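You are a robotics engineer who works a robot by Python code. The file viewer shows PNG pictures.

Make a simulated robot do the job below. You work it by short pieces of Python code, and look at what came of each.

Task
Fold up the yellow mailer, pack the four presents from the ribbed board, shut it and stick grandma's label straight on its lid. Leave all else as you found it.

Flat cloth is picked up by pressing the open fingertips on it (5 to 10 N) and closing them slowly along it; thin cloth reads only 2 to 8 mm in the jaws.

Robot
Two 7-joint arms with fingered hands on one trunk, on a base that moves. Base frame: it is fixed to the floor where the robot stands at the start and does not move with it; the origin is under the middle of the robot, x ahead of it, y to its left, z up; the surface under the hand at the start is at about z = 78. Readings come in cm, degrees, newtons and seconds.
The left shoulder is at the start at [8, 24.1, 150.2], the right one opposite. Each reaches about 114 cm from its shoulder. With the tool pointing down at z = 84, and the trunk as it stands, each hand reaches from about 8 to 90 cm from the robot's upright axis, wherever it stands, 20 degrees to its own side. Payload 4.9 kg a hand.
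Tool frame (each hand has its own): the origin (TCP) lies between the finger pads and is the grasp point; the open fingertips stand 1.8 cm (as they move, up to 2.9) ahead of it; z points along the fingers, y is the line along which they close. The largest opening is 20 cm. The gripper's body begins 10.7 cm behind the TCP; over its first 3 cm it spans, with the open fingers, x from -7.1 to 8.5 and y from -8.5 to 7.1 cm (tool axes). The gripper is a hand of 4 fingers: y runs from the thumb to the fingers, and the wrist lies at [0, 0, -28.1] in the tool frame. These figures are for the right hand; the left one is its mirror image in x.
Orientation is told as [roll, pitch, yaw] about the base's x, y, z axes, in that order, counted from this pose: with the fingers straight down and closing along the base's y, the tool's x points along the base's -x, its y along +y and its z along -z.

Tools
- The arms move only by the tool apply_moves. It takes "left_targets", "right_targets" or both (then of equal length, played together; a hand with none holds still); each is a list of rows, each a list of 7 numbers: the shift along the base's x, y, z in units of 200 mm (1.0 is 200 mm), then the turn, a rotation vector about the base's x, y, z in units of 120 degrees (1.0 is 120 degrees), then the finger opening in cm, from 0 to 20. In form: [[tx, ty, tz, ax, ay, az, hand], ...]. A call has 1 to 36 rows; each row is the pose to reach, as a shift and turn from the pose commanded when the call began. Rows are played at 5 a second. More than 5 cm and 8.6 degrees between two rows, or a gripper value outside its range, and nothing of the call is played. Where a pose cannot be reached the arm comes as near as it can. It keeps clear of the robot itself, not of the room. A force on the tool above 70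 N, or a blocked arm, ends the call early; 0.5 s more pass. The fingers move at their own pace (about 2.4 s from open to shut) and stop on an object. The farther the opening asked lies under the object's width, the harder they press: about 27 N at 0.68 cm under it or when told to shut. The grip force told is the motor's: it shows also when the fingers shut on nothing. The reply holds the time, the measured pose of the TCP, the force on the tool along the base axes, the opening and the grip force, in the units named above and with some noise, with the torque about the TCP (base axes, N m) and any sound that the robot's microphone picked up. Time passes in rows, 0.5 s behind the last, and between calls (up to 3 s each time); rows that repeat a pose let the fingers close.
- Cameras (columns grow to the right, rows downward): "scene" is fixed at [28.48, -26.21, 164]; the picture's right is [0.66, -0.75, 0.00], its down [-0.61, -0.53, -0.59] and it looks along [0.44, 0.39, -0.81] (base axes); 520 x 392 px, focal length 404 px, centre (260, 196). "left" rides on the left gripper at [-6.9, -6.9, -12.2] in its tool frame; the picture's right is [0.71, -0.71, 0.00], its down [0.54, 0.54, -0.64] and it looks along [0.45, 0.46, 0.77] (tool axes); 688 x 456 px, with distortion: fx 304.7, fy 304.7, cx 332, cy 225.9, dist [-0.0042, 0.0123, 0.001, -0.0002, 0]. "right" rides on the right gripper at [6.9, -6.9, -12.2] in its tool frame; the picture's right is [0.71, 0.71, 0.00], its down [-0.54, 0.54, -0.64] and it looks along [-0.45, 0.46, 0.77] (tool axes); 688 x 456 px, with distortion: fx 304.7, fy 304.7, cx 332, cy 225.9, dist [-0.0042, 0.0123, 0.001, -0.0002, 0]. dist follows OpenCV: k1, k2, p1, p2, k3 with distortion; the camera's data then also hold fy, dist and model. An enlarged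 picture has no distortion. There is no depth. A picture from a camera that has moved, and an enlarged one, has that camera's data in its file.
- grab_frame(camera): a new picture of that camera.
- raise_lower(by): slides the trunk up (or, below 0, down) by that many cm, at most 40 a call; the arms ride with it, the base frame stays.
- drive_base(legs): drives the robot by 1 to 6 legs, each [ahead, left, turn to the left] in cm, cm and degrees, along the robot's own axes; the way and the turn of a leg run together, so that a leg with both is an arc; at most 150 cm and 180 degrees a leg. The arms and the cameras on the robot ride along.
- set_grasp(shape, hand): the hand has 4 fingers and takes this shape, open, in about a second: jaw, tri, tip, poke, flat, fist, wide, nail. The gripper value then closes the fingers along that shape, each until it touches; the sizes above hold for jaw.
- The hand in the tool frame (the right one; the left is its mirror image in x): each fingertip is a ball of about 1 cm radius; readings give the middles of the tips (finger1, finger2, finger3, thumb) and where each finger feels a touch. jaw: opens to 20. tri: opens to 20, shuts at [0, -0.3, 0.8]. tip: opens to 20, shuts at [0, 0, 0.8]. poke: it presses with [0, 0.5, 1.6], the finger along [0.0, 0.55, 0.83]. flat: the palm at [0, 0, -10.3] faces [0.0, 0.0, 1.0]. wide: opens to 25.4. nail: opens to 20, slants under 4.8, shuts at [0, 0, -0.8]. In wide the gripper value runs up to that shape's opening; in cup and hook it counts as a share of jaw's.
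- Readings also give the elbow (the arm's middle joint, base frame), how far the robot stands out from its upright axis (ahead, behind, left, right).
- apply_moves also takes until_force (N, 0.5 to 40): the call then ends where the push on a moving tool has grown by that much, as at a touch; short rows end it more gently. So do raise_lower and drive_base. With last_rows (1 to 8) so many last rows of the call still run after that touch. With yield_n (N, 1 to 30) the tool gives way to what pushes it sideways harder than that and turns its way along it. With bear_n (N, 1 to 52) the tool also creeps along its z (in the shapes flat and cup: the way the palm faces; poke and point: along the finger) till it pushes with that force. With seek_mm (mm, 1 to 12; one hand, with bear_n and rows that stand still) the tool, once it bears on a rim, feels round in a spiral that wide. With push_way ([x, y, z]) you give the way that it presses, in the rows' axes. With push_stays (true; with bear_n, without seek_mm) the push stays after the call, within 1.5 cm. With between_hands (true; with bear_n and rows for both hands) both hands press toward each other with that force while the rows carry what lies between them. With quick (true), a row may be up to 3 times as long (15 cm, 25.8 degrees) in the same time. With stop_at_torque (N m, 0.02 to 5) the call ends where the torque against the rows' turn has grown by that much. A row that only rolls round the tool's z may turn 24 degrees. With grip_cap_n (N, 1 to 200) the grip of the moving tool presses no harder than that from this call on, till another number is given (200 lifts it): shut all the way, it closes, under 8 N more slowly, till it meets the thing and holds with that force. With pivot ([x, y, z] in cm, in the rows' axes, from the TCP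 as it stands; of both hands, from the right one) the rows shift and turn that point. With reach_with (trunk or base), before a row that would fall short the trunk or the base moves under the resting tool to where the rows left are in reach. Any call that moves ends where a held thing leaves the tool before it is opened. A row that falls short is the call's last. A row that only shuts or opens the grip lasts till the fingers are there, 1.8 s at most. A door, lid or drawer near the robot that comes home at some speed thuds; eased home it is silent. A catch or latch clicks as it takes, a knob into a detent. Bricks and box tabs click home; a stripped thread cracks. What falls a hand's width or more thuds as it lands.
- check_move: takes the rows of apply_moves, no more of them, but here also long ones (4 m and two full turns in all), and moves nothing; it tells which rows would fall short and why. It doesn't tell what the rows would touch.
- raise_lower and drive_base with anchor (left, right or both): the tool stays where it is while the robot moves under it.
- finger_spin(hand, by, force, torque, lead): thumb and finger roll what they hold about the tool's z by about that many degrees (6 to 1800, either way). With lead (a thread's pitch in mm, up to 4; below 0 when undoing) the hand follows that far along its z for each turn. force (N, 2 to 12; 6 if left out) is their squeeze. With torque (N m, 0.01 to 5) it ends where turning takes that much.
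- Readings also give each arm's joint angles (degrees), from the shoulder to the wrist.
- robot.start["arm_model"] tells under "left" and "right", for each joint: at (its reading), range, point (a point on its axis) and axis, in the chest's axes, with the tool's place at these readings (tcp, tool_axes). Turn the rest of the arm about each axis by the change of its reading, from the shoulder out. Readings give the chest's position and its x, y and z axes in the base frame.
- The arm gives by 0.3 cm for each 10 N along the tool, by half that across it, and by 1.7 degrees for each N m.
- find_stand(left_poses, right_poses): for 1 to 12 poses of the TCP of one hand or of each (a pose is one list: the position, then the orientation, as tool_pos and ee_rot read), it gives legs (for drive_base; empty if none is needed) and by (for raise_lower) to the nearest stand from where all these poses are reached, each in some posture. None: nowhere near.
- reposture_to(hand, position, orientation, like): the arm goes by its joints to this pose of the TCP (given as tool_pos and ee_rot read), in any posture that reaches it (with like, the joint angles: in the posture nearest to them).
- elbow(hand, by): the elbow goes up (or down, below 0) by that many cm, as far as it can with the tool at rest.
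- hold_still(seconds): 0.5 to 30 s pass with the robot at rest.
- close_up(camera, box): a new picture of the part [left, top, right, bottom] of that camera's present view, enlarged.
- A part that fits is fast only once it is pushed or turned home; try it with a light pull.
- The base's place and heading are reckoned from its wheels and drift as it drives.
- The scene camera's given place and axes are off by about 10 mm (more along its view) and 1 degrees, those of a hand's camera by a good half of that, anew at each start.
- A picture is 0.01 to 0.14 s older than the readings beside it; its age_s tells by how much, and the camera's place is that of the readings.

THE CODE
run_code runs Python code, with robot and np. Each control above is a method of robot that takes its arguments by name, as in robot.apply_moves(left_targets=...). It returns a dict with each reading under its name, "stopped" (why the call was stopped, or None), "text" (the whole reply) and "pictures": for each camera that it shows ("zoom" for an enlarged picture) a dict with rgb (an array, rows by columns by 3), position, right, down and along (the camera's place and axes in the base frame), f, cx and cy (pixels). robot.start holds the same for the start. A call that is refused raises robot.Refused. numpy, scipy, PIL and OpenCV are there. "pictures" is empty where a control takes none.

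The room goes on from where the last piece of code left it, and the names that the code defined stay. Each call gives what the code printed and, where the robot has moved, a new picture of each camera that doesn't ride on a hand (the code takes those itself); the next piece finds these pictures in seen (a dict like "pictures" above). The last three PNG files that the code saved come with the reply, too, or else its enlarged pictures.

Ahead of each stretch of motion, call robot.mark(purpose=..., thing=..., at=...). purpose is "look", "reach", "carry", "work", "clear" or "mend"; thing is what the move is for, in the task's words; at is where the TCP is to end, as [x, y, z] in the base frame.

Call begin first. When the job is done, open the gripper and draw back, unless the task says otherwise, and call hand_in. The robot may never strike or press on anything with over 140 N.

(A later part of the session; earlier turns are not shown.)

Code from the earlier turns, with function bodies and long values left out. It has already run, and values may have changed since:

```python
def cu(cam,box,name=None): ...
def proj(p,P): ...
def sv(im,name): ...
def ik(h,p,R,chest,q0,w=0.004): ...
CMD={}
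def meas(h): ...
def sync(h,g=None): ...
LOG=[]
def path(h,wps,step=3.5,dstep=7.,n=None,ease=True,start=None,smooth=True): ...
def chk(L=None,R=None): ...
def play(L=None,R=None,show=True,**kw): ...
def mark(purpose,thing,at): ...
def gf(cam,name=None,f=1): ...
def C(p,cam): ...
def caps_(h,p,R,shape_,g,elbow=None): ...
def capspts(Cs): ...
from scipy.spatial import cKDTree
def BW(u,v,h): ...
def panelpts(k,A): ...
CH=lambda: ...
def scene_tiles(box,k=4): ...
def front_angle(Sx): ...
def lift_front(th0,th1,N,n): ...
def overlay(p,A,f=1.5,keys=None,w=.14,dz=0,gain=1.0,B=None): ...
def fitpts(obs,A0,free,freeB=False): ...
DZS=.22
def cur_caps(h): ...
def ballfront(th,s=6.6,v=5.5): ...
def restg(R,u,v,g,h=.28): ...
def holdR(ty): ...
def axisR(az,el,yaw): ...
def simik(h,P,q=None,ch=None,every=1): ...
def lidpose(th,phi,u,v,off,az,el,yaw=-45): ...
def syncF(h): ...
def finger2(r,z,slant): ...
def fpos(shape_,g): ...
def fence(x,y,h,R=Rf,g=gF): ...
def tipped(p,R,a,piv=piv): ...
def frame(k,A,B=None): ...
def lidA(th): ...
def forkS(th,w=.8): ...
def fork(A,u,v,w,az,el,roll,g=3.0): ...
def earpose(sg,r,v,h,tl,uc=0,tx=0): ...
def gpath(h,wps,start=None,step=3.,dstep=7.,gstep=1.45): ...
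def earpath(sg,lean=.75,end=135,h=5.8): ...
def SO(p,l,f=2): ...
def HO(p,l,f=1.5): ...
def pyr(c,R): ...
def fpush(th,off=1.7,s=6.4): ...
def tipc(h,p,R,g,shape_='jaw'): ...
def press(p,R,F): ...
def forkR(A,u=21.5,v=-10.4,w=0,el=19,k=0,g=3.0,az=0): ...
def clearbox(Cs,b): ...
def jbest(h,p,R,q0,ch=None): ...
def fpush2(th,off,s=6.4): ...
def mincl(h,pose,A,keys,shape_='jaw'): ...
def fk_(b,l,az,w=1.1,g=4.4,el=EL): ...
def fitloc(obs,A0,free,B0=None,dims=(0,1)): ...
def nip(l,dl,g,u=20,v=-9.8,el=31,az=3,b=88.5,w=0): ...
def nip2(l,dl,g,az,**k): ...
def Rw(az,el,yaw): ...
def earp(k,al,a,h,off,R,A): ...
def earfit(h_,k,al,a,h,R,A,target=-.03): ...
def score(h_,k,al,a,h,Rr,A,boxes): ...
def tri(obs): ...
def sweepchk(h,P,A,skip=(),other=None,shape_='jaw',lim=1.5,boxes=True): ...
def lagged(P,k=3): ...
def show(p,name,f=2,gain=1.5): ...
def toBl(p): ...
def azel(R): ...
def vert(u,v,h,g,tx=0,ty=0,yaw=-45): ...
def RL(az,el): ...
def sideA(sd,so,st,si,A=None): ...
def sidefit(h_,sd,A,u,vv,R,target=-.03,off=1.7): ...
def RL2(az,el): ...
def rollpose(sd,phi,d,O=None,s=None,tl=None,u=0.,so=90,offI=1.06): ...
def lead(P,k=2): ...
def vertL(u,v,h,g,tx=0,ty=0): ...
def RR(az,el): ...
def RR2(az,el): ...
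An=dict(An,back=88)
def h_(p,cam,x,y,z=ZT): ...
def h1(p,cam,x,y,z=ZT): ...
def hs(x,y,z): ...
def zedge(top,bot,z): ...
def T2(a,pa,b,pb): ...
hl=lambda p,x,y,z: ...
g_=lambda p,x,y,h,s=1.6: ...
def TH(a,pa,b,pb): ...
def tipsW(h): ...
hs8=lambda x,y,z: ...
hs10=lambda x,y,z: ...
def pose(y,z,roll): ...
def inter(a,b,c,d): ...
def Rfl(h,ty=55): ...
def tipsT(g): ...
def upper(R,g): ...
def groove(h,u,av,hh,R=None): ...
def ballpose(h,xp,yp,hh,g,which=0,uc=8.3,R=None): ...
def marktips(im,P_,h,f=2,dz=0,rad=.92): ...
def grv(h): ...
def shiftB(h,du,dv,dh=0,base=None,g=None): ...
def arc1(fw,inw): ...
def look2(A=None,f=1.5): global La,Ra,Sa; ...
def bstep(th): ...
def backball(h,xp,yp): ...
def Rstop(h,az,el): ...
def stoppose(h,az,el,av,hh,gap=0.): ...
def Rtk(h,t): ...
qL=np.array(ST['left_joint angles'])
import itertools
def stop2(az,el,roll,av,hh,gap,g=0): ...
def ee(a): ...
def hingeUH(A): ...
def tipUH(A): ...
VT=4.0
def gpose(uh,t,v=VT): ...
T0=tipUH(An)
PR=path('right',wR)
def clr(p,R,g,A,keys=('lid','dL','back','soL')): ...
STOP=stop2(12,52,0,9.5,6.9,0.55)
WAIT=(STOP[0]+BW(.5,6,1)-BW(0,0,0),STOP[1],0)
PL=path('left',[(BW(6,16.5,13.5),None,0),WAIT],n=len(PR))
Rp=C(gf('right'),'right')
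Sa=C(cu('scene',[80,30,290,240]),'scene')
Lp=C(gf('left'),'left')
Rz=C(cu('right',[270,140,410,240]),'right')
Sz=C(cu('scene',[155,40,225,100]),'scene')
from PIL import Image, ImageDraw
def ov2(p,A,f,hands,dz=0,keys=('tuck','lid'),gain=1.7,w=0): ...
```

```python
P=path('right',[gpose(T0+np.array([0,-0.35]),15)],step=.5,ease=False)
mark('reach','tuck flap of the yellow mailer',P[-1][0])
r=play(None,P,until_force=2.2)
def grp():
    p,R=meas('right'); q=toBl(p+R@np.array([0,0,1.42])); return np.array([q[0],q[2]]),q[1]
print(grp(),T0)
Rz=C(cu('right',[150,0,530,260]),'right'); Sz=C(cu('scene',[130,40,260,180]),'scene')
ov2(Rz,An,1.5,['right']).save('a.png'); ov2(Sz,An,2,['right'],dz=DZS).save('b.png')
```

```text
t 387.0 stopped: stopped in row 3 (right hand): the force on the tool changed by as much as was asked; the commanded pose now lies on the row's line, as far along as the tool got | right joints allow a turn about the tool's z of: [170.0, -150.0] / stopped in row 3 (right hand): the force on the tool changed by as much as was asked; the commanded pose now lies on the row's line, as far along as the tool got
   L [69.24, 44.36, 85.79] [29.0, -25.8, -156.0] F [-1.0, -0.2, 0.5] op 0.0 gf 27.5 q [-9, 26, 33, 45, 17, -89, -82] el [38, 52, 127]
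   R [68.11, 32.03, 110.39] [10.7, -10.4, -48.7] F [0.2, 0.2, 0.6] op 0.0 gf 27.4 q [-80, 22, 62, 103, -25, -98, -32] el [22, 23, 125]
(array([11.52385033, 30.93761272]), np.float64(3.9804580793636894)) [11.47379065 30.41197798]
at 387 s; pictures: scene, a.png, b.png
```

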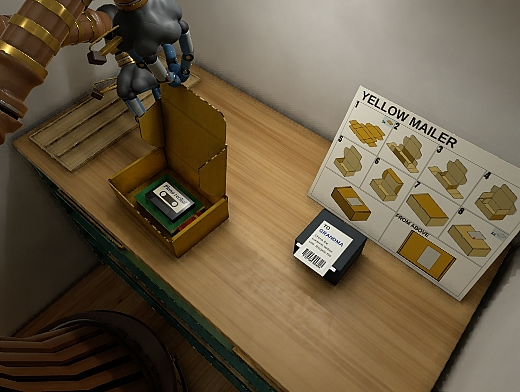

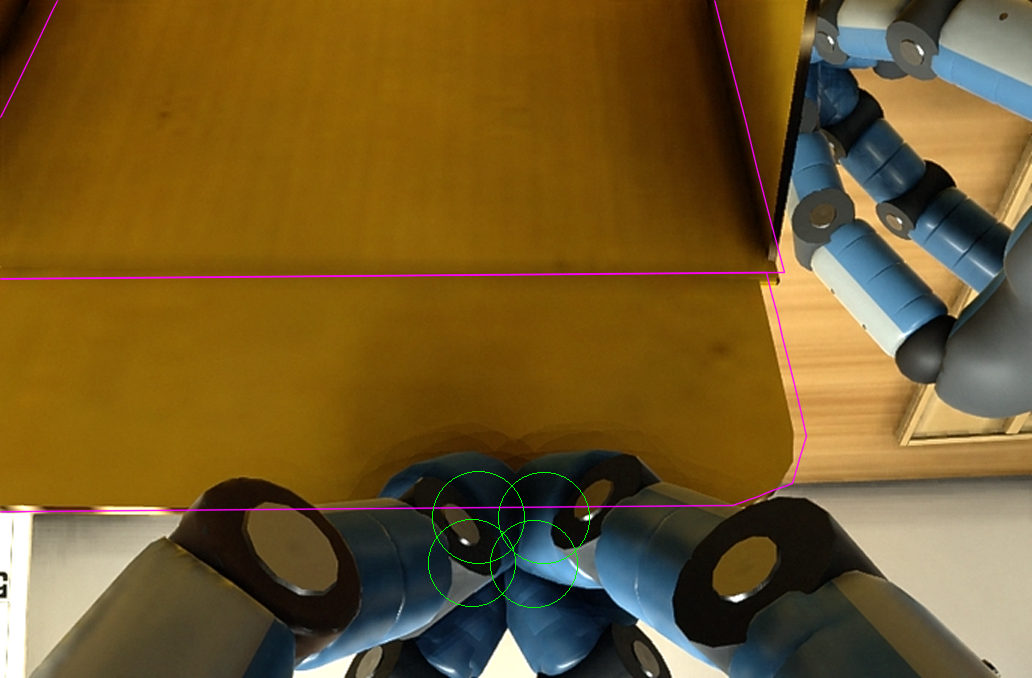

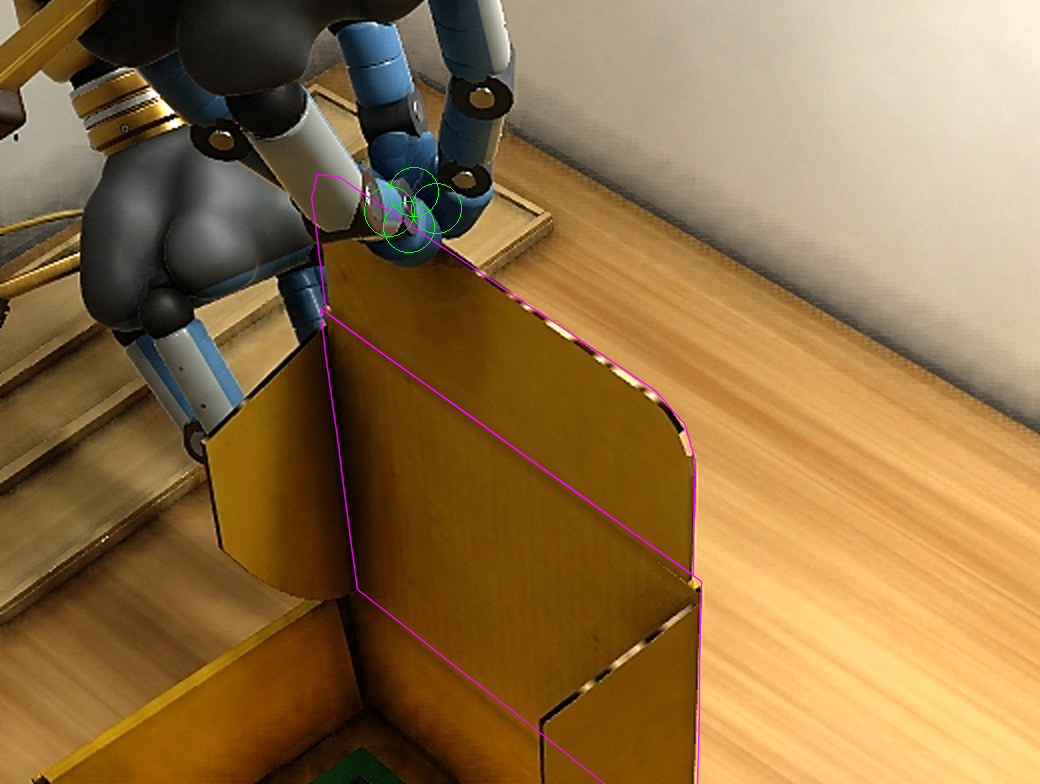

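```python
print(r['text'])
Rz=C(cu('right',[270,140,410,240]),'right'); Sz=C(cu('scene',[155,45,225,105]),'scene'); 
ov2(Rz,An,1.5,['right']).save('a.png'); ov2(Sz,An,2,['right'],dz=DZS,gain=2.5).save('b.png')
for l in LOG[-14:]: print(str(l)[:300])
```

```text
clock: 387.0
left_tool_pos: [69.24, 44.36, 85.79]
left_ee_rot: [29.0, -25.8, -156.0]
left_ft_force: [-1.0, -0.2, 0.5]
left_moment: [-0.02, -0.01, 0.0]
left_opening: 0.0
left_grasp_force: 27.5
left_shape: jaw
left_fingertips: [[-1.13, 0.07, 0.86], [0.06, 0.9, 0.91], [1.0, 0.2, 0.95], [-0.11, -0.75, 0.93]]
left_joint angles: [-8.9, 26.1, 32.6, 44.6, 17.4, -89.1, -81.8]
left_elbow: [37.58, 52.14, 127.32]
right_tool_pos: [68.11, 32.03, 110.39]
right_ee_rot: [10.7, -10.4, -48.7]
right_ft_force: [0.2, 0.2, 0.6]
right_moment: [0.01, 0.06, -0.01]
right_opening: 0.0
right_grasp_force: 27.4
right_shape: jaw
right_fingertips: [[0.92, 0.1, 0.93], [-0.02, 0.79, 0.87], [-0.93, -0.14, 0.9], [0.06, -0.92, 0.79]]
right_joint angles: [-79.9, 22.3, 62.4, 103.1, -24.8, -97.7, -31.7]
right_elbow: [21.88, 23.13, 125.41]
right joints allow a turn about the tool's z of: [170.0, -150.0]
trunk travel left (down, up): [-68.0, 16.0]
robot x, y, heading: [6.97, 28.93, 0.7]
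stands out: [72.7, 30.0, 37.9, 33.3]
chest position: [7.51, 29.16, 166.18]
chest axes: [[0.9999, 0.0103, -0.0039], [-0.0103, 0.9999, -0.0011], [0.0038, 0.0012, 1.0]]
stopped in row 3 (right hand): the force on the tool changed by as much as was asked; the commanded pose now lies on the row's line, as far along as the tool got
{'stopped': None, 'text': "clock: 352.0\nleft_tool_pos: [75.98, 62.35, 81.42]\nleft_ee_rot: [-2.3, 2.4, -135.5]\nleft_ft_force: [-0.1, 1.1, 2.3]\nleft_moment: [-0.02, 0.08, -0.04]\nleft_opening: 11.98\nleft_grasp_force: 0.0\nleft_shape: jaw\nleft_fingertips: [[-6.92, -0.13, 0.76], [0.02, 7.02, 0.8],
{'stopped': None, 'text': "clock: 354.3\nleft_tool_pos: [75.99, 62.49, 81.28]\nleft_ee_rot: [-2.2, 2.3, -135.5]\nleft_ft_force: [0.0, 0.4, -0.3]\nleft_mean force: [-0.25, -0.4, 0.97]\nleft_moment: [-0.03, 0.0, -0.01]\nleft_opening: 9.54\nleft_grasp_force: 13.8\nleft_shape: jaw\nleft_fingertips: [[-5
{'stopped': None, 'text': "clock: 359.5\nleft_tool_pos: [56.66, 28.95, 82.88]\nleft_ee_rot: [-0.3, 0.5, -135.2]\nleft_ft_force: [0.1, 0.0, -1.4]\nleft_moment: [0.03, 0.0, 0.0]\nleft_opening: 9.53\nleft_grasp_force: 13.9\nleft_shape: jaw\nleft_fingertips: [[-5.57, -0.26, 0.77], [0.3, 5.66, 0.69], [5.
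{'stopped': None, 'text': "clock: 365.1\nleft_tool_pos: [65.92, 49.66, 96.06]\nleft_ee_rot: [45.5, -35.5, -152.5]\nleft_ft_force: [-0.1, 0.1, 0.4]\nleft_moment: [0.0, 0.02, 0.0]\nleft_opening: 0.0\nleft_grasp_force: 26.6\nleft_shape: jaw\nleft_fingertips: [[-1.13, 0.07, 0.86], [0.01, 1.01, 0.95], [1
{'stopped': "stopped in row 6 (right hand): the force on the tool changed by as much as was asked; the commanded pose now lies on the row's line, as far along as the tool got", 'text': "clock: 366.9\nleft_tool_pos: [65.83, 48.58, 96.19]\nleft_ee_rot: [45.5, -35.4, -152.5]\nleft_ft_force: [-0.4, -1.1
{'stopped': None, 'text': "clock: 368.6\nleft_tool_pos: [62.49, 48.14, 96.15]\nleft_ee_rot: [45.4, -35.3, -152.1]\nleft_ft_force: [-0.1, 5.8, 0.6]\nleft_moment: [-0.04, -0.03, 0.01]\nleft_opening: 0.0\nleft_grasp_force: 27.2\nleft_shape: jaw\nleft_fingertips: [[-1.13, 0.07, 0.86], [0.06, 0.9, 0.91],
{'stopped': None, 'text': "clock: 370.8\nleft_tool_pos: [58.51, 42.4, 96.22]\nleft_ee_rot: [45.5, -35.5, -152.4]\nleft_ft_force: [0.0, 1.2, 1.2]\nleft_moment: [-0.02, 0.03, 0.0]\nleft_opening: 0.0\nleft_grasp_force: 27.4\nleft_shape: jaw\nleft_fingertips: [[-1.13, 0.07, 0.86], [0.06, 0.9, 0.91], [1.
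{'stopped': None, 'text': "clock: 372.6\nleft_tool_pos: [60.04, 37.72, 95.95]\nleft_ee_rot: [45.6, -35.6, -152.4]\nleft_ft_force: [-0.6, 1.1, -0.7]\nleft_moment: [0.05, 0.0, 0.02]\nleft_opening: 0.0\nleft_grasp_force: 26.9\nleft_shape: jaw\nleft_fingertips: [[-1.13, 0.07, 0.86], [0.06, 0.9, 0.91], [
{'stopped': None, 'text': 'clock: 374.6\nleft_tool_pos: [60.01, 37.72, 95.96]\nleft_ee_rot: [45.5, -35.4, -152.5]\nleft_ft_force: [0.6, 1.2, 0.0]\nleft_mean force: [-0.22, 1.36, 0.04]\nleft_moment: [-0.01, 0.01, 0.01]\nleft_opening: 0.0\nleft_grasp_force: 27.2\nleft_shape: jaw\nleft_fingertips: [[-1
{'stopped': None, 'text': "clock: 376.3\nleft_tool_pos: [59.16, 44.03, 95.95]\nleft_ee_rot: [45.5, -35.4, -152.5]\nleft_ft_force: [-0.3, -0.9, 0.4]\nleft_moment: [0.0, 0.0, 0.04]\nleft_opening: 0.0\nleft_grasp_force: 26.9\nleft_shape: jaw\nleft_fingertips: [[-1.13, 0.07, 0.86], [0.06, 0.9, 0.91], [1
{'stopped': None, 'text': "clock: 378.3\nleft_tool_pos: [61.97, 37.54, 96.2]\nleft_ee_rot: [45.4, -35.5, -152.5]\nleft_ft_force: [-0.3, 2.2, 0.9]\nleft_moment: [-0.02, 0.0, 0.02]\nleft_opening: 0.0\nleft_grasp_force: 27.2\nleft_shape: jaw\nleft_fingertips: [[-1.13, 0.07, 0.86], [0.06, 0.9, 0.91], [1
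{'stopped': None, 'text': "clock: 380.6\nleft_tool_pos: [60.58, 43.34, 96.39]\nleft_ee_rot: [45.6, -35.5, -152.6]\nleft_ft_force: [0.3, 0.8, 0.0]\nleft_moment: [0.04, 0.02, 0.0]\nleft_opening: 0.0\nleft_grasp_force: 26.6\nleft_shape: jaw\nleft_fingertips: [[-1.13, 0.07, 0.86], [0.06, 0.9, 0.91], [1.
{'stopped': None, 'text': "clock: 385.8\nleft_tool_pos: [69.19, 44.31, 85.83]\nleft_ee_rot: [29.0, -25.8, -156.0]\nleft_ft_force: [0.0, -0.4, 0.2]\nleft_moment: [-0.02, 0.01, -0.01]\nleft_opening: 0.0\nleft_grasp_force: 27.2\nleft_shape: jaw\nleft_fingertips: [[-1.13, 0.07, 0.86], [0.06, 0.9, 0.91],
{'stopped': "stopped in row 3 (right hand): the force on the tool changed by as much as was asked; the commanded pose now lies on the row's line, as far along as the tool got", 'text': "clock: 387.0\nleft_tool_pos: [69.24, 44.36, 85.79]\nleft_ee_rot: [29.0, -25.8, -156.0]\nleft_ft_force: [-1.0, -0.2
at 387 s; pictures: a.png, b.png
```

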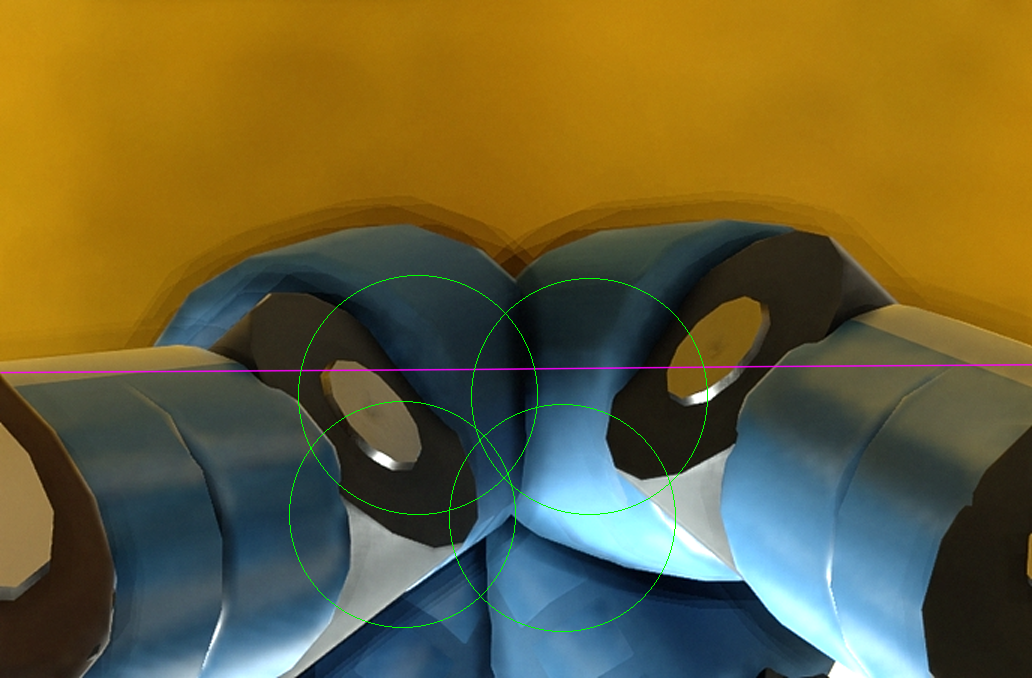

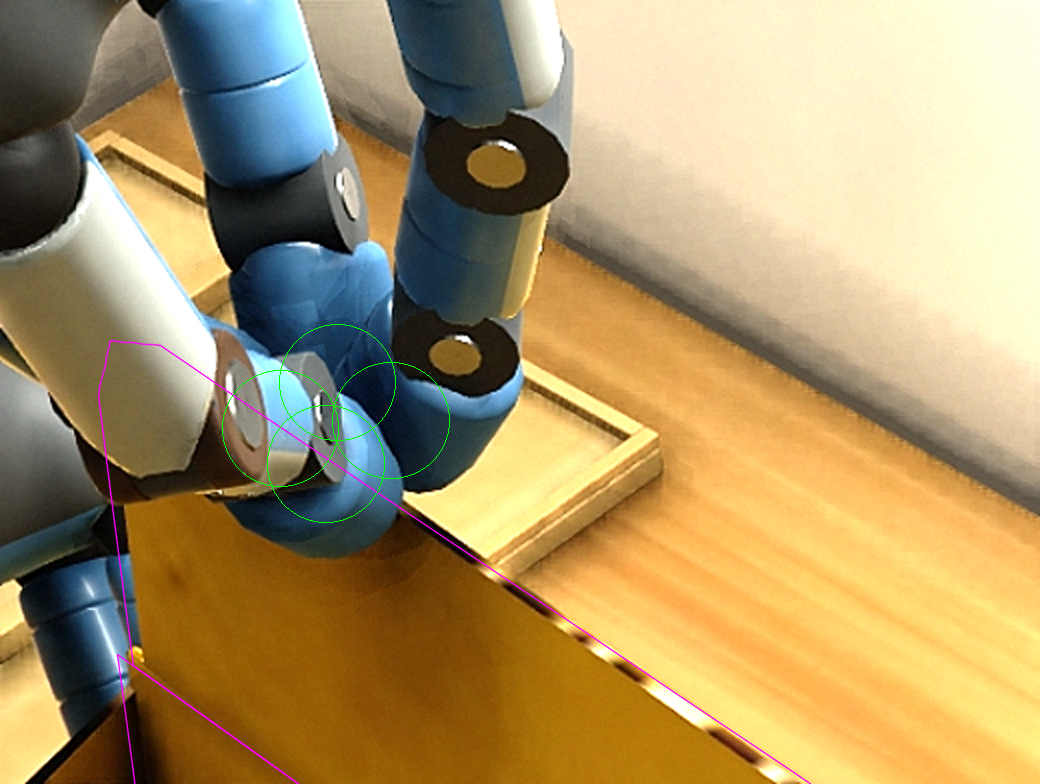

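```python
H0=hingeUH(An); g0,_=grp(); sync('right',0)
rad0=np.linalg.norm(g0-H0); a0=np.degrees(np.arctan2(-(g0-H0)[0],(g0-H0)[1])); print(rad0,a0)
P=[gpose(H0+(rad0-d)*ee(a),15) for a,d in((a0+.3,.15),(a0+.7,.25),(a0+1.2,.3),(-4,.3),(-2,.3),(0.5,.3),(3,.3),(5.5,.3),(7.5,.3),(8.5,.3))]
mark('work','tuck flap of the yellow mailer',P[-1][0])
r=play(None,P,bear_n=4)
print([l for l in r['text'].split('\n') if 'touch' in l or 'sound' in l or 'bear' in l])
g1,_=grp(); print(g1,np.linalg.norm(g1-H0))
Sz=C(cu('scene',[90,40,270,230]),'scene'); Lp=C(gf('left'),'left'); Rp=C(gf('right'),'right')
A1=dict(An,lid=13,tuck=6)
ov2(Sz,A1,2,['right'],dz=DZS).save('a.png'); ov2(Lp,A1,1.5,[],keys=('lid','dL','back','soL')).save('b.png'); ov2(Rp,A1,1.5,[],keys=('lid','tuck','dL','dR')).save('c.png')
```

```text
23.147888404707757 -6.671266859202849
t 389.5 stopped: None | right joints allow a turn about the tool's z of: [210.0, -150.0]
   L [69.18, 44.5, 85.81] [29.0, -25.8, -156.0] F [-0.5, 0.3, -0.5] op 0.0 gf 27.0 q [-9, 26, 33, 44, 17, -89, -82] el [38, 52, 128]
   R [62.2, 32.37, 110.35] [11.1, -10.8, -48.1] F [-0.7, 1.8, 8.5] op 0.0 gf 27.0 q [-90, 13, 63, 111, -19, -102, -23] el [19, 17, 123]
[]
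[ 5.61836202 30.90124599] 23.179023222299993
at 389 s; pictures: scene, a.png, b.png, c.png
```

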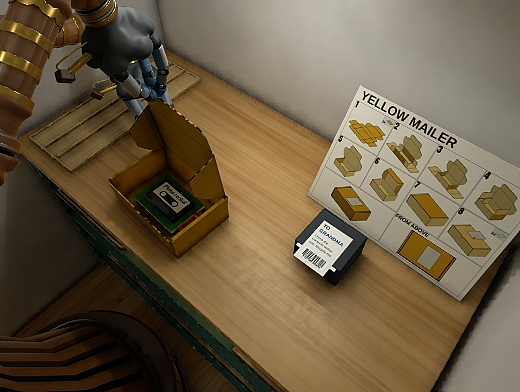

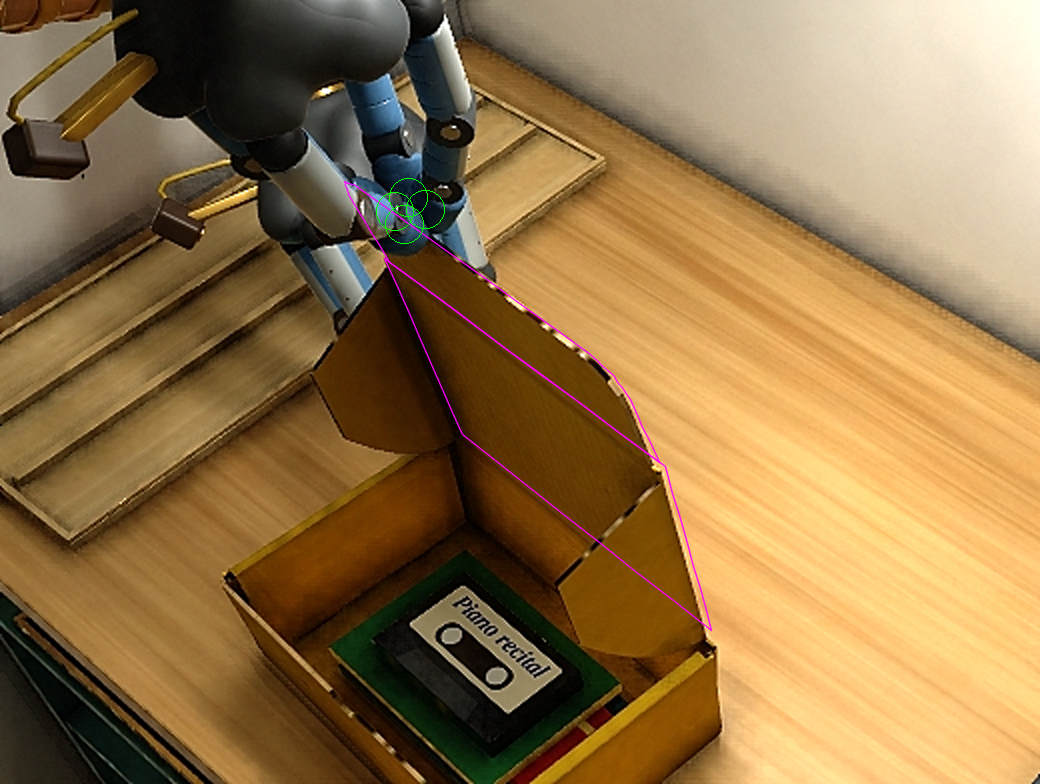

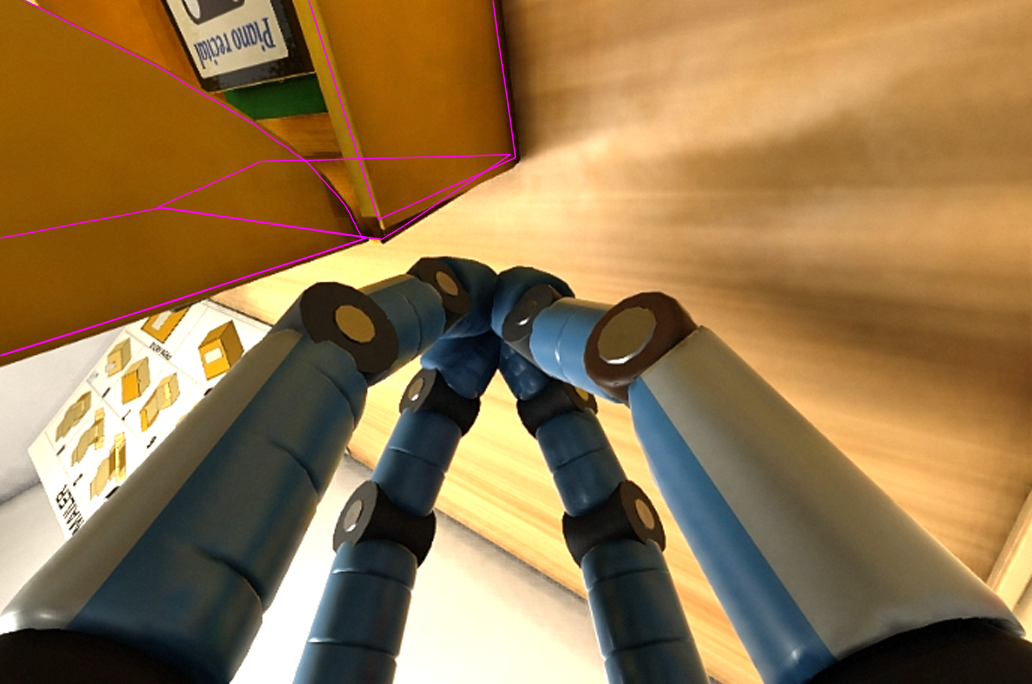

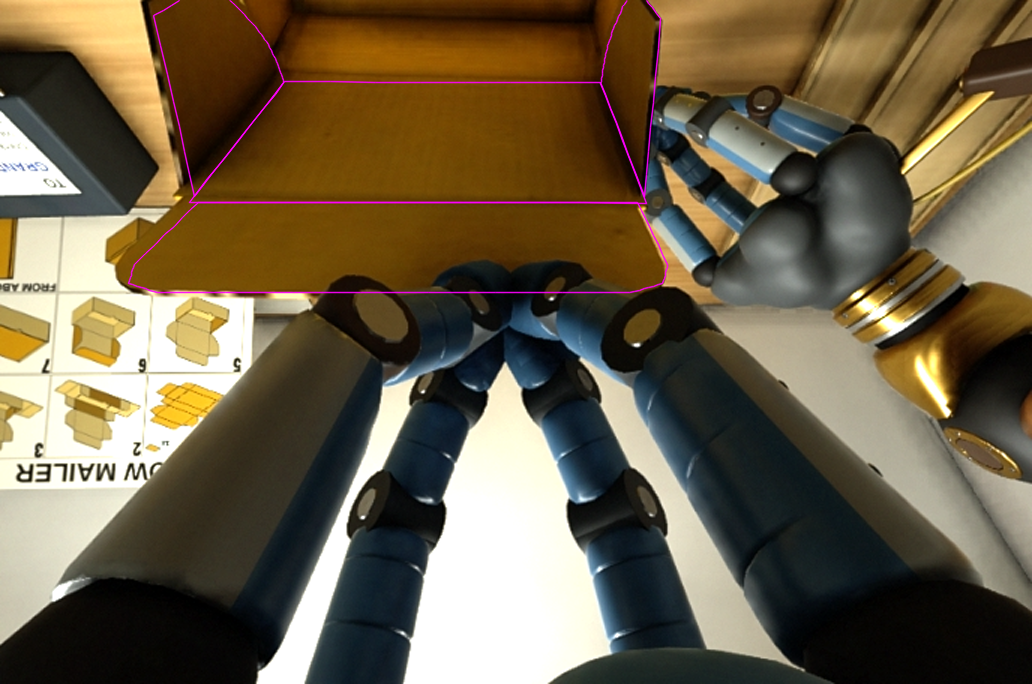

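```python
p,R=meas('right')
for d in(1.42,1.7,1.97):
    for du in(-.5,0,.5):
        print(d,du,np.round(proj(Rp,(p+R@np.array([0,0,d])+np.array([du,0,0]))[None])[0],1),end=' | ')
    print()
Sz=C(cu('scene',[140,55,205,115]),'scene'); ov2(Sz,A1,2,['right'],dz=DZS,gain=2.8).save('a.png')
Rz=C(cu('right',[60,110,300,230]),'right'); ov2(Rz,A1,1.5,['right'],gain=2).save('b.png')
print(r['text'])
```

```text
1.42 -0.5 [335.3 197.3] | 1.42 0 [335.6 203.1] | 1.42 0.5 [335.8 208.7] | 
1.7 -0.5 [335.3 194.3] | 1.7 0 [335.5 200.2] | 1.7 0.5 [335.8 205.8] | 
1.97 -0.5 [335.2 191.6] | 1.97 0 [335.5 197.4] | 1.97 0.5 [335.7 203. ] | 
clock: 389.5
left_tool_pos: [69.18, 44.5, 85.81]
left_ee_rot: [29.0, -25.8, -156.0]
left_ft_force: [-0.5, 0.3, -0.5]
left_moment: [0.03, -0.03, 0.01]
left_opening: 0.0
left_grasp_force: 27.0
left_shape: jaw
left_fingertips: [[-1.13, 0.07, 0.86], [0.06, 0.9, 0.91], [1.0, 0.2, 0.95], [-0.11, -0.75, 0.93]]
left_joint angles: [-8.8, 26.2, 32.6, 44.3, 17.3, -88.9, -81.9]
left_elbow: [37.69, 52.1, 127.7]
right_tool_pos: [62.2, 32.37, 110.35]
right_ee_rot: [11.1, -10.8, -48.1]
right_ft_force: [-0.7, 1.8, 8.5]
right_moment: [0.14, -0.05, 0.06]
right_opening: 0.0
right_grasp_force: 27.0
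right_shape: jaw
right_fingertips: [[0.71, 0.19, 0.99], [-0.02, 0.79, 0.87], [-0.93, -0.14, 0.9], [0.06, -0.92, 0.79]]
right_joint angles: [-90.4, 13.0, 63.4, 110.6, -19.4, -101.5, -22.6]
right_elbow: [18.65, 16.96, 123.02]
right joints allow a turn about the tool's z of: [210.0, -150.0]
trunk travel left (down, up): [-68.0, 16.0]
robot x, y, heading: [6.97, 28.93, 0.7]
stands out: [72.6, 30.0, 37.9, 31.8]
chest position: [7.32, 29.12, 166.19]
chest axes: [[0.9999, 0.0103, -0.003], [-0.0103, 0.9999, -0.0011], [0.003, 0.0012, 1.0]]
at 389 s; pictures: a.png, b.png
```

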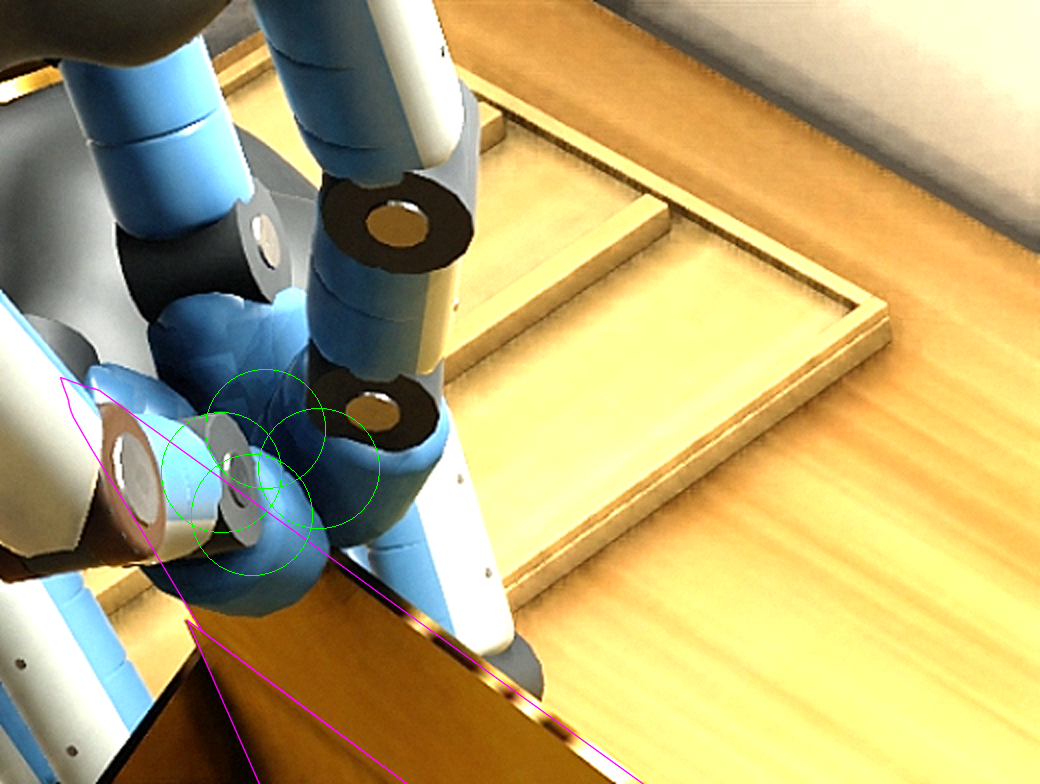

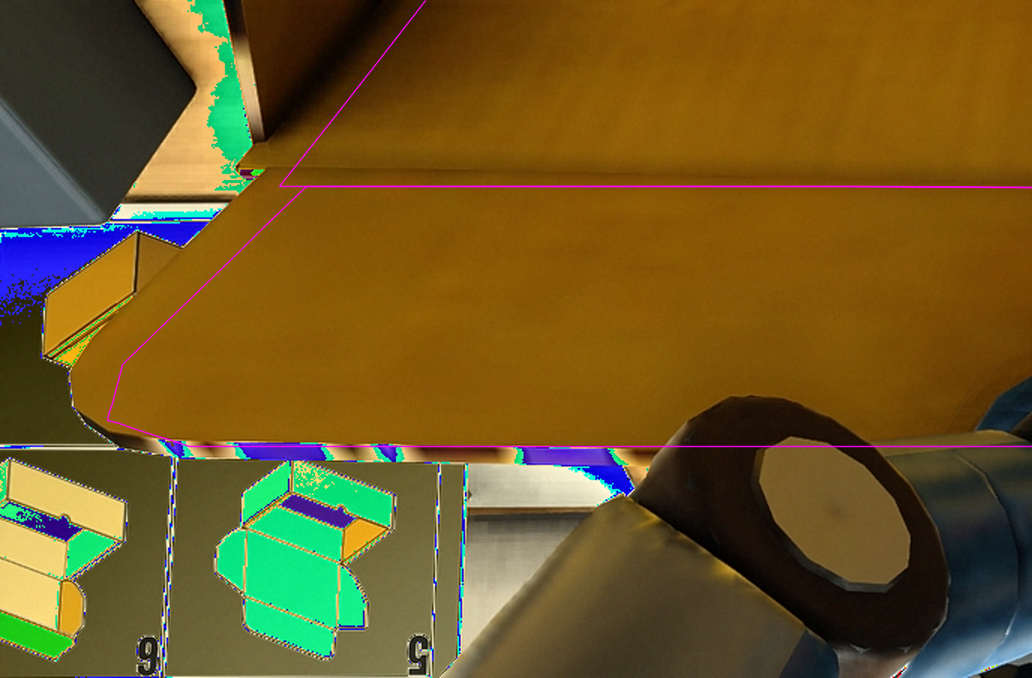

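```python
def gpose(uh,t,v=VT,d=1.85):
    R=Rtk('right',t); return (BW(uh[0],v,uh[1])-R@np.array([0,0,d]),R,0)
def grp(d=1.85):
    p,R=meas('right'); q=toBl(p+R@np.array([0,0,d])); return np.array([q[0],q[2]]),q[1]
def tipf(ph,th,H=H0,b=7.27): return H+15.35*ee(ph)+b*ee(ph+th)
g1,v1=grp(); OFF=g1-tipf(6.5,4); print(OFF,v1)
P=[gpose(tipf(ph,th)+OFF,15,v1) for ph,th in((6.3,10),(6,16),(5.5,22),(5,29),(4.5,36),(4.5,42))]
mark('work','tuck flap of the yellow mailer',P[-1][0])
r=play(None,P)
A1=dict(An,lid=11,tuck=42)
Sz=C(cu('scene',[90,40,270,230]),'scene'); Rp=C(gf('right'),'right')
ov2(Sz,A1,2,['right'],dz=DZS).save('a.png'); ov2(Rp,A1,1.5,[],keys=('lid','tuck','dL','dR')).save('b.png')
```

```text
[-0.0393434   0.14071509] 4.088028451216597
t 391.2 stopped: None | right joints allow a turn about the tool's z of: [190.0, -160.0]
   L [69.18, 44.46, 85.83] [29.0, -25.8, -156.0] F [0.2, -0.5, 0.5] op 0.0 gf 27.0 q [-9, 26, 33, 44, 17, -89, -82] el [38, 52, 128]
   R [58.58, 32.41, 108.19] [10.8, -10.3, -48.6] F [-2.0, 1.2, 6.2] op 0.0 gf 24.6 q [-92, 5, 58, 112, -13, -102, -12] el [18, 11, 122]
at 391 s; pictures: scene, a.png, b.png
```

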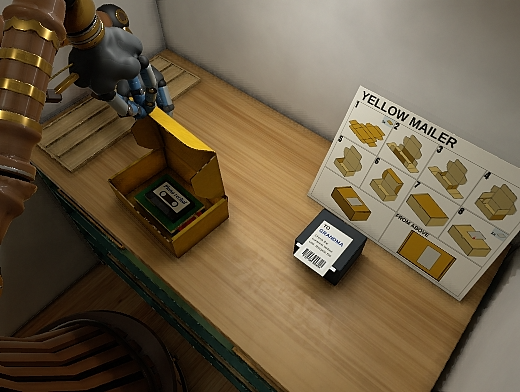

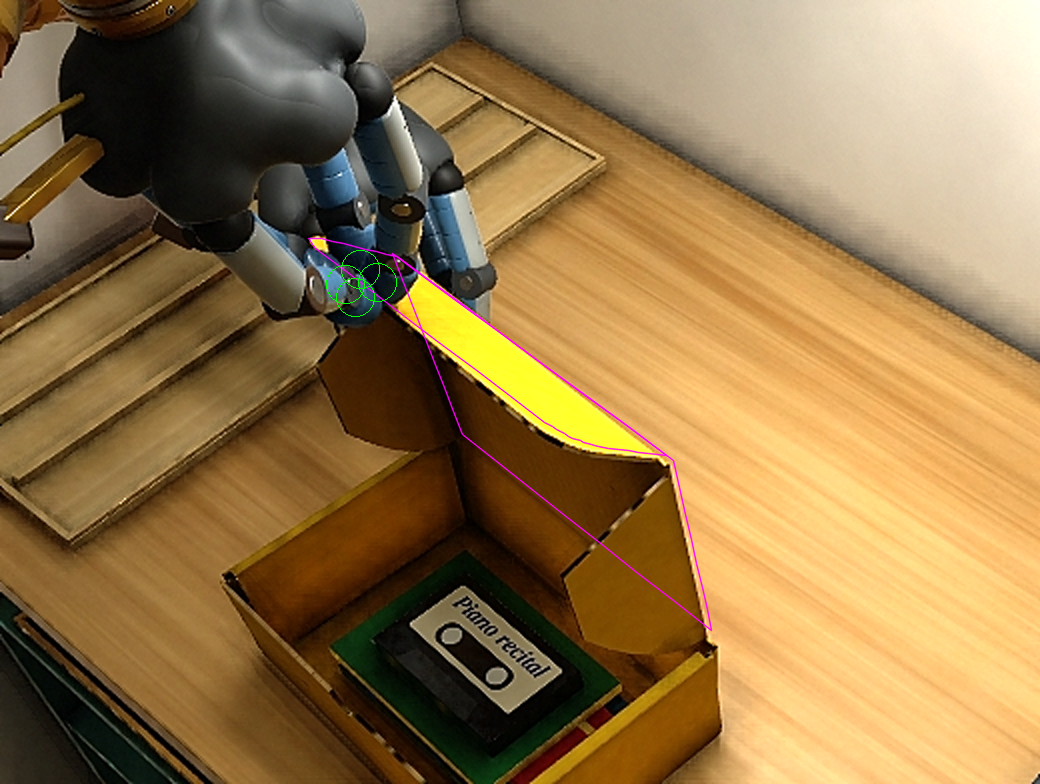

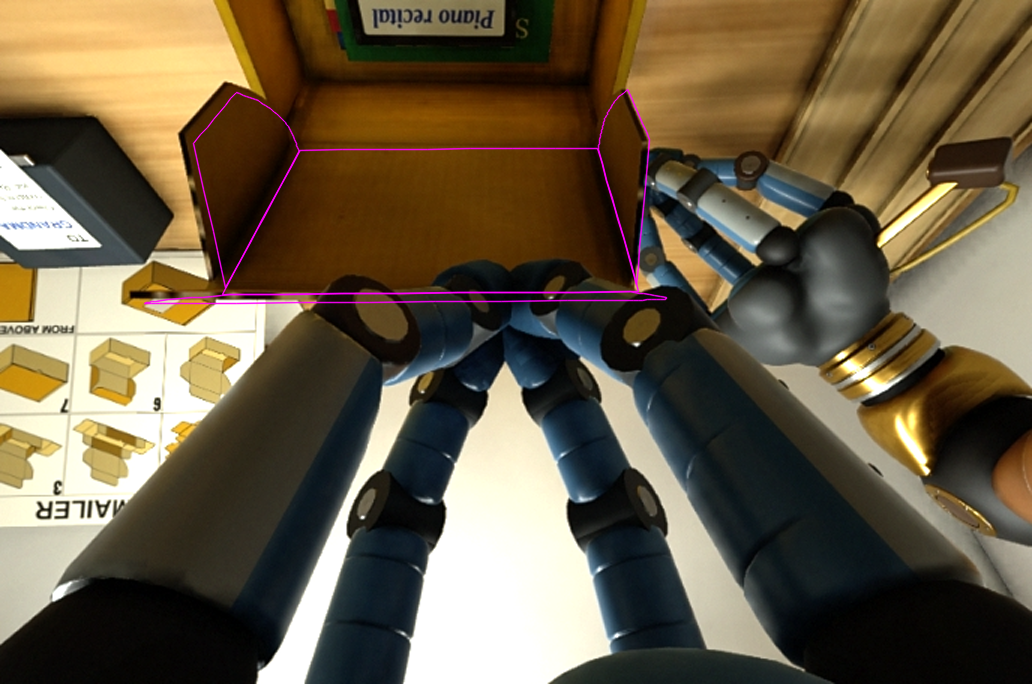

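```python
P=[gpose(tipf(ph,th)+OFF,t,v1) for ph,th,t in((4.5,50,15),(4.5,59,15.5),(4.5,68,16),(4.5,77,17),(4.5,85,18),(4.5,91,19),(4.5,94,19.5))]
mark('work','tuck flap of the yellow mailer',P[-1][0])
r=play(None,P)
A1=dict(An,lid=11,tuck=95)
Sz=C(cu('scene',[90,60,270,250]),'scene'); Rp=C(gf('right'),'right'); Lp=C(gf('left'),'left')
ov2(Sz,A1,2,['right'],dz=DZS,gain=1.4).save('a.png'); ov2(Rp,A1,1.5,[],keys=('lid','tuck','dL','dR')).save('b.png');ov2(Lp,A1,1.5,[],keys=('lid','dL','back','soL')).save('c.png')
```

```text
t 393.1 stopped: None | right joints allow a turn about the tool's z of: [170.0, -170.0]
   L [69.16, 44.42, 85.81] [29.0, -25.8, -156.0] F [1.1, -0.5, -1.1] op 0.0 gf 27.2 q [-9, 26, 33, 44, 17, -89, -82] el [38, 52, 128]
   R [56.78, 32.34, 101.84] [13.7, -13.4, -49.3] F [-1.5, 0.3, 2.8] op 0.0 gf 17.1 q [-90, -5, 46, 109, -10, -92, 1] el [18, 4, 121]
at 393 s; pictures: scene, a.png, b.png, c.png
```

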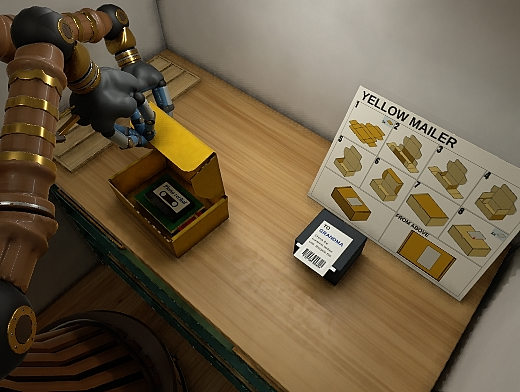

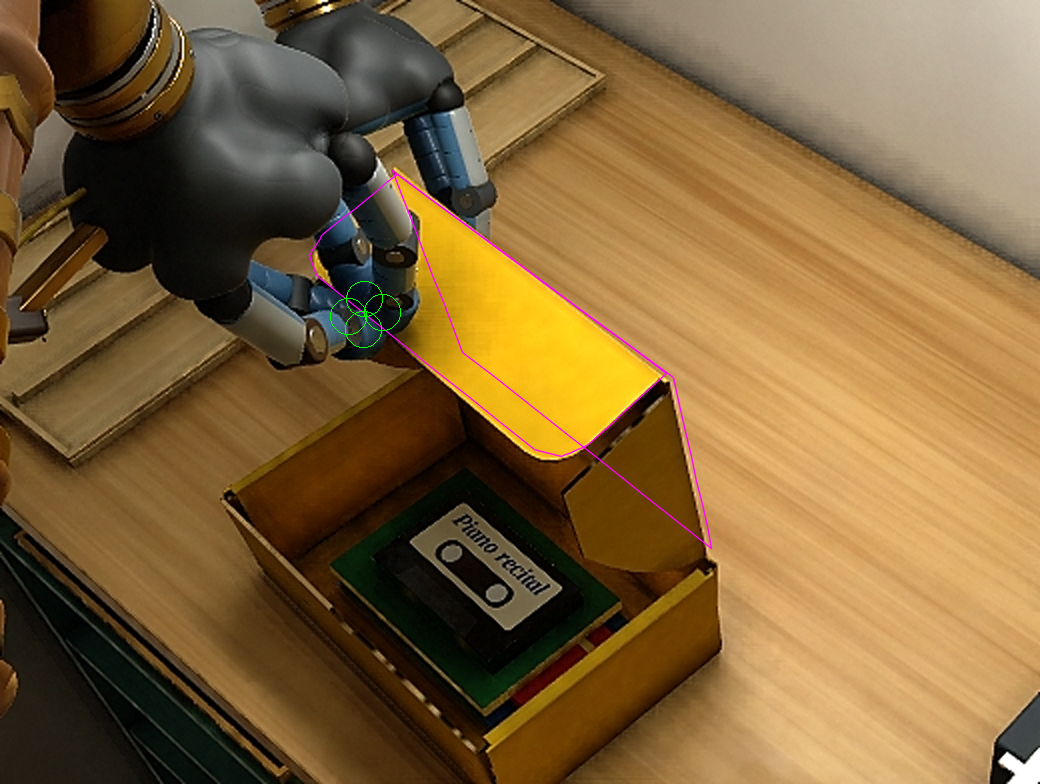

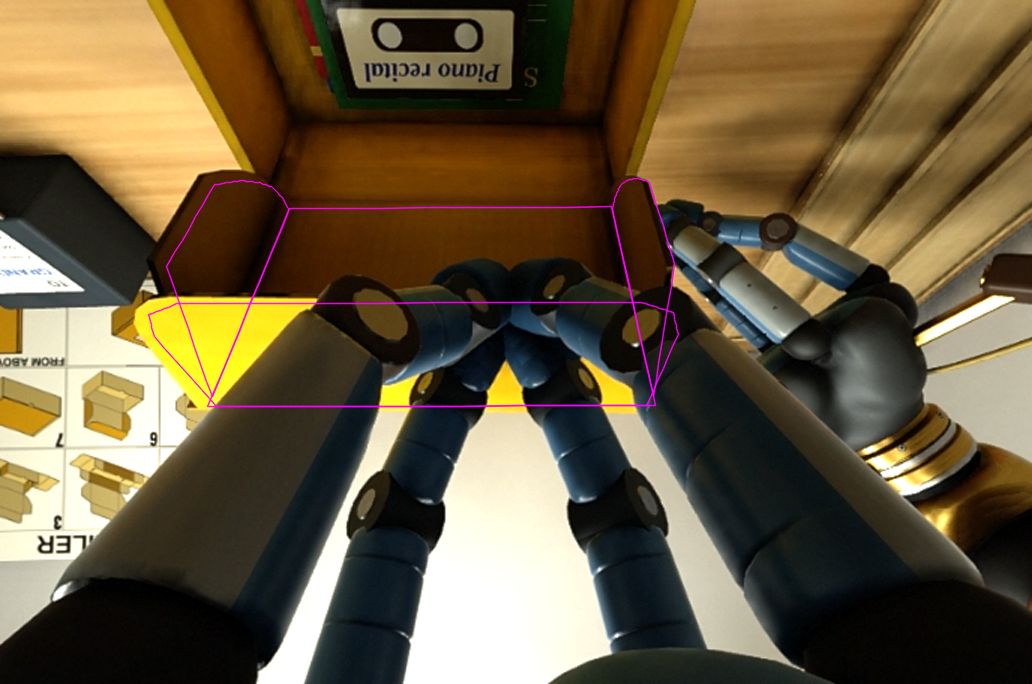

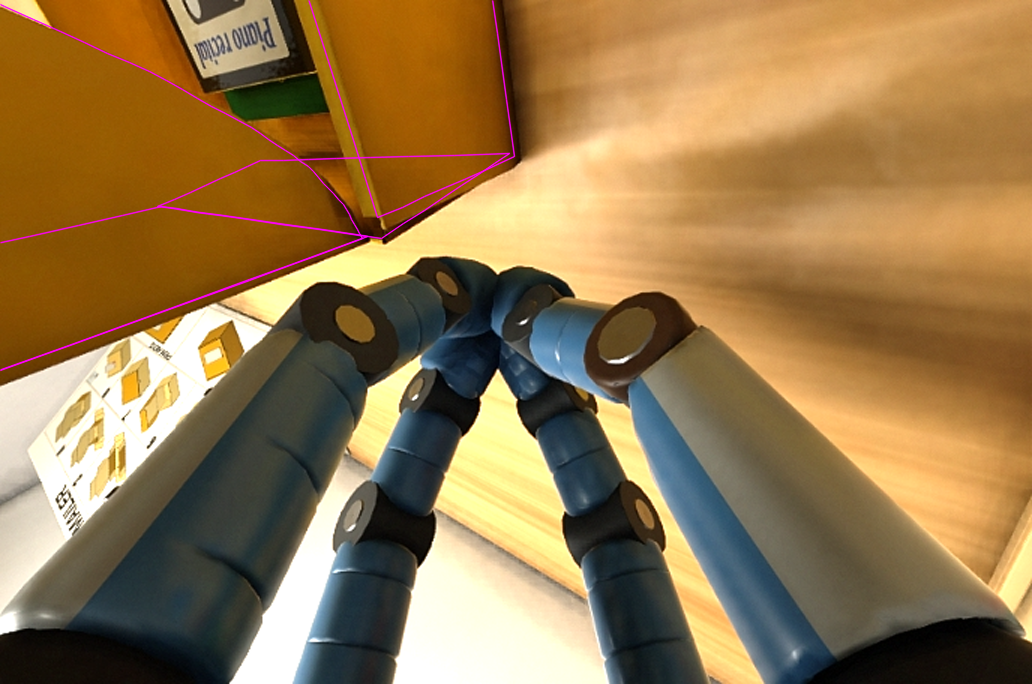

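```python
G2=9.3
def pairs(t,g):
    R=Rtk('right',t); T=tipsT(g)@R.T; ub=BW(1,0,0)-BW(0,0,0); i=np.argsort(T@ub)
    return T[i[:2]].mean(0),T[i[2:]].mean(0)
def fpose(uh,t,g=G2,v=4.0,back=False):
    f,b=pairs(t,g); return (BW(uh[0],v,uh[1])-(b if back else f),Rtk('right',t),g)
def uh(p): q=toBl(p); return np.array([q[0],q[2]])
f,b=pairs(22,G2); print(np.linalg.norm(f-b))
P=[gpose(tipf(ph,th)+OFF,t,v1) for ph,th,t in((3.5,86,20),(1.5,74,20),(-.5,62,20),(-2,52,20),(-3,45,20))]
print([uh(p[0]+pairs(20,0)[0]).round(1) for p in P])
P+=[fpose((4.5,30.0),21,2.5),fpose((5.0,30.1),21.5,5),fpose((5.5,30.0),22,7.5),fpose((5.9,29.7),22,G2),fpose((6.1,29.4),22,G2)]
sweepchk('right',P[4:],dict(An,lid=4,tuck=54),other=[CMD['left']],lim=1.5)
chk(None,P)
```

```text
7.990306627407988
[array([-0.4, 24.1]), array([ 0.4, 25.9]), array([ 1.5, 27.6]), array([ 2.8, 28.8]), array([ 3.7, 29.5])]
   0 [ 61.1  32.4 108.6] [ 14. -14. -49.] 0.0 [(0.5, 'd0', 'tuck'), (0.5, 'd3', 'tuck'), (1.3, 'd1', 'tuck')] 
   1 [ 62.6  32.3 109.4] [ 15. -15. -49.] 2.5 [(1.1, 'd0', 'tuck'), (1.1, 'd3', 'tuck')] 
   2 [ 63.9  32.2 109.9] [ 16. -15. -49.] 5.0 [(1.3, 'd0', 'tuck'), (1.3, 'd3', 'tuck')] 
   3 [ 65.2  32.2 110.2] [ 16. -15. -49.] 7.5 [] 
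   4 [ 66.2  32.1 110.2] [ 16. -15. -49.] 9.3 [] 
   5 [ 66.4  32.1 109.9] [ 16. -15. -49.] 9.3 [(1.4, 'd0', 'tuck'), (1.4, 'd3', 'tuck')] 
check: every row is in reach
right fingertips at the last pose, as now bent (base frame): [[66.2, 32.7, 108.4], [67.2, 32.5, 108.9], [67.2, 31.1, 108.9], [65.9, 31.3, 108.4]]
at 393 s; pictures: scene
```

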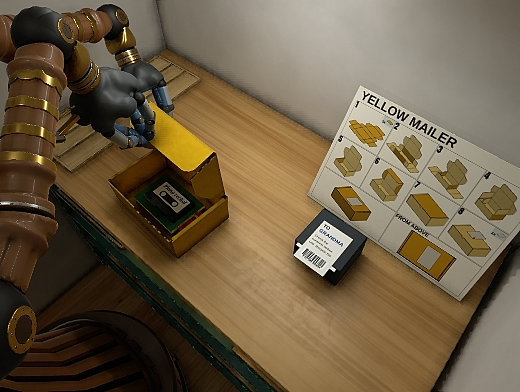

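```python
mark('reach','tuck flap of the yellow mailer',P[-1][0])
r=play(None,P)
A1=dict(An,lid=4,tuck=55)
Sz=C(cu('scene',[90,50,270,240]),'scene'); Rp=C(gf('right'),'right'); Lp=C(gf('left'),'left')
ov2(Sz,A1,2,['right'],dz=DZS,gain=1.4).save('a.png'); ov2(Rp,A1,1.5,['right'],keys=('lid','tuck','dL','dR')).save('b.png');ov2(Lp,A1,1.5,[],keys=('lid','dL','back','soL')).save('c.png')
```

```text
t 395.6 stopped: None | right joints allow a turn about the tool's z of: [230.0, -150.0]
   L [69.17, 44.46, 85.79] [29.0, -25.8, -156.0] F [-0.4, 0.6, -0.6] op 0.0 gf 27.2 q [-9, 26, 33, 44, 17, -89, -82] el [38, 52, 128]
   R [66.2, 31.93, 109.45] [15.5, -15.1, -49.6] F [0.3, -0.3, -0.4] op 7.25 gf 0.1 q [-79, 10, 50, 108, -19, -94, -19] el [20, 15, 123]
at 396 s; pictures: scene, a.png, b.png, c.png
```

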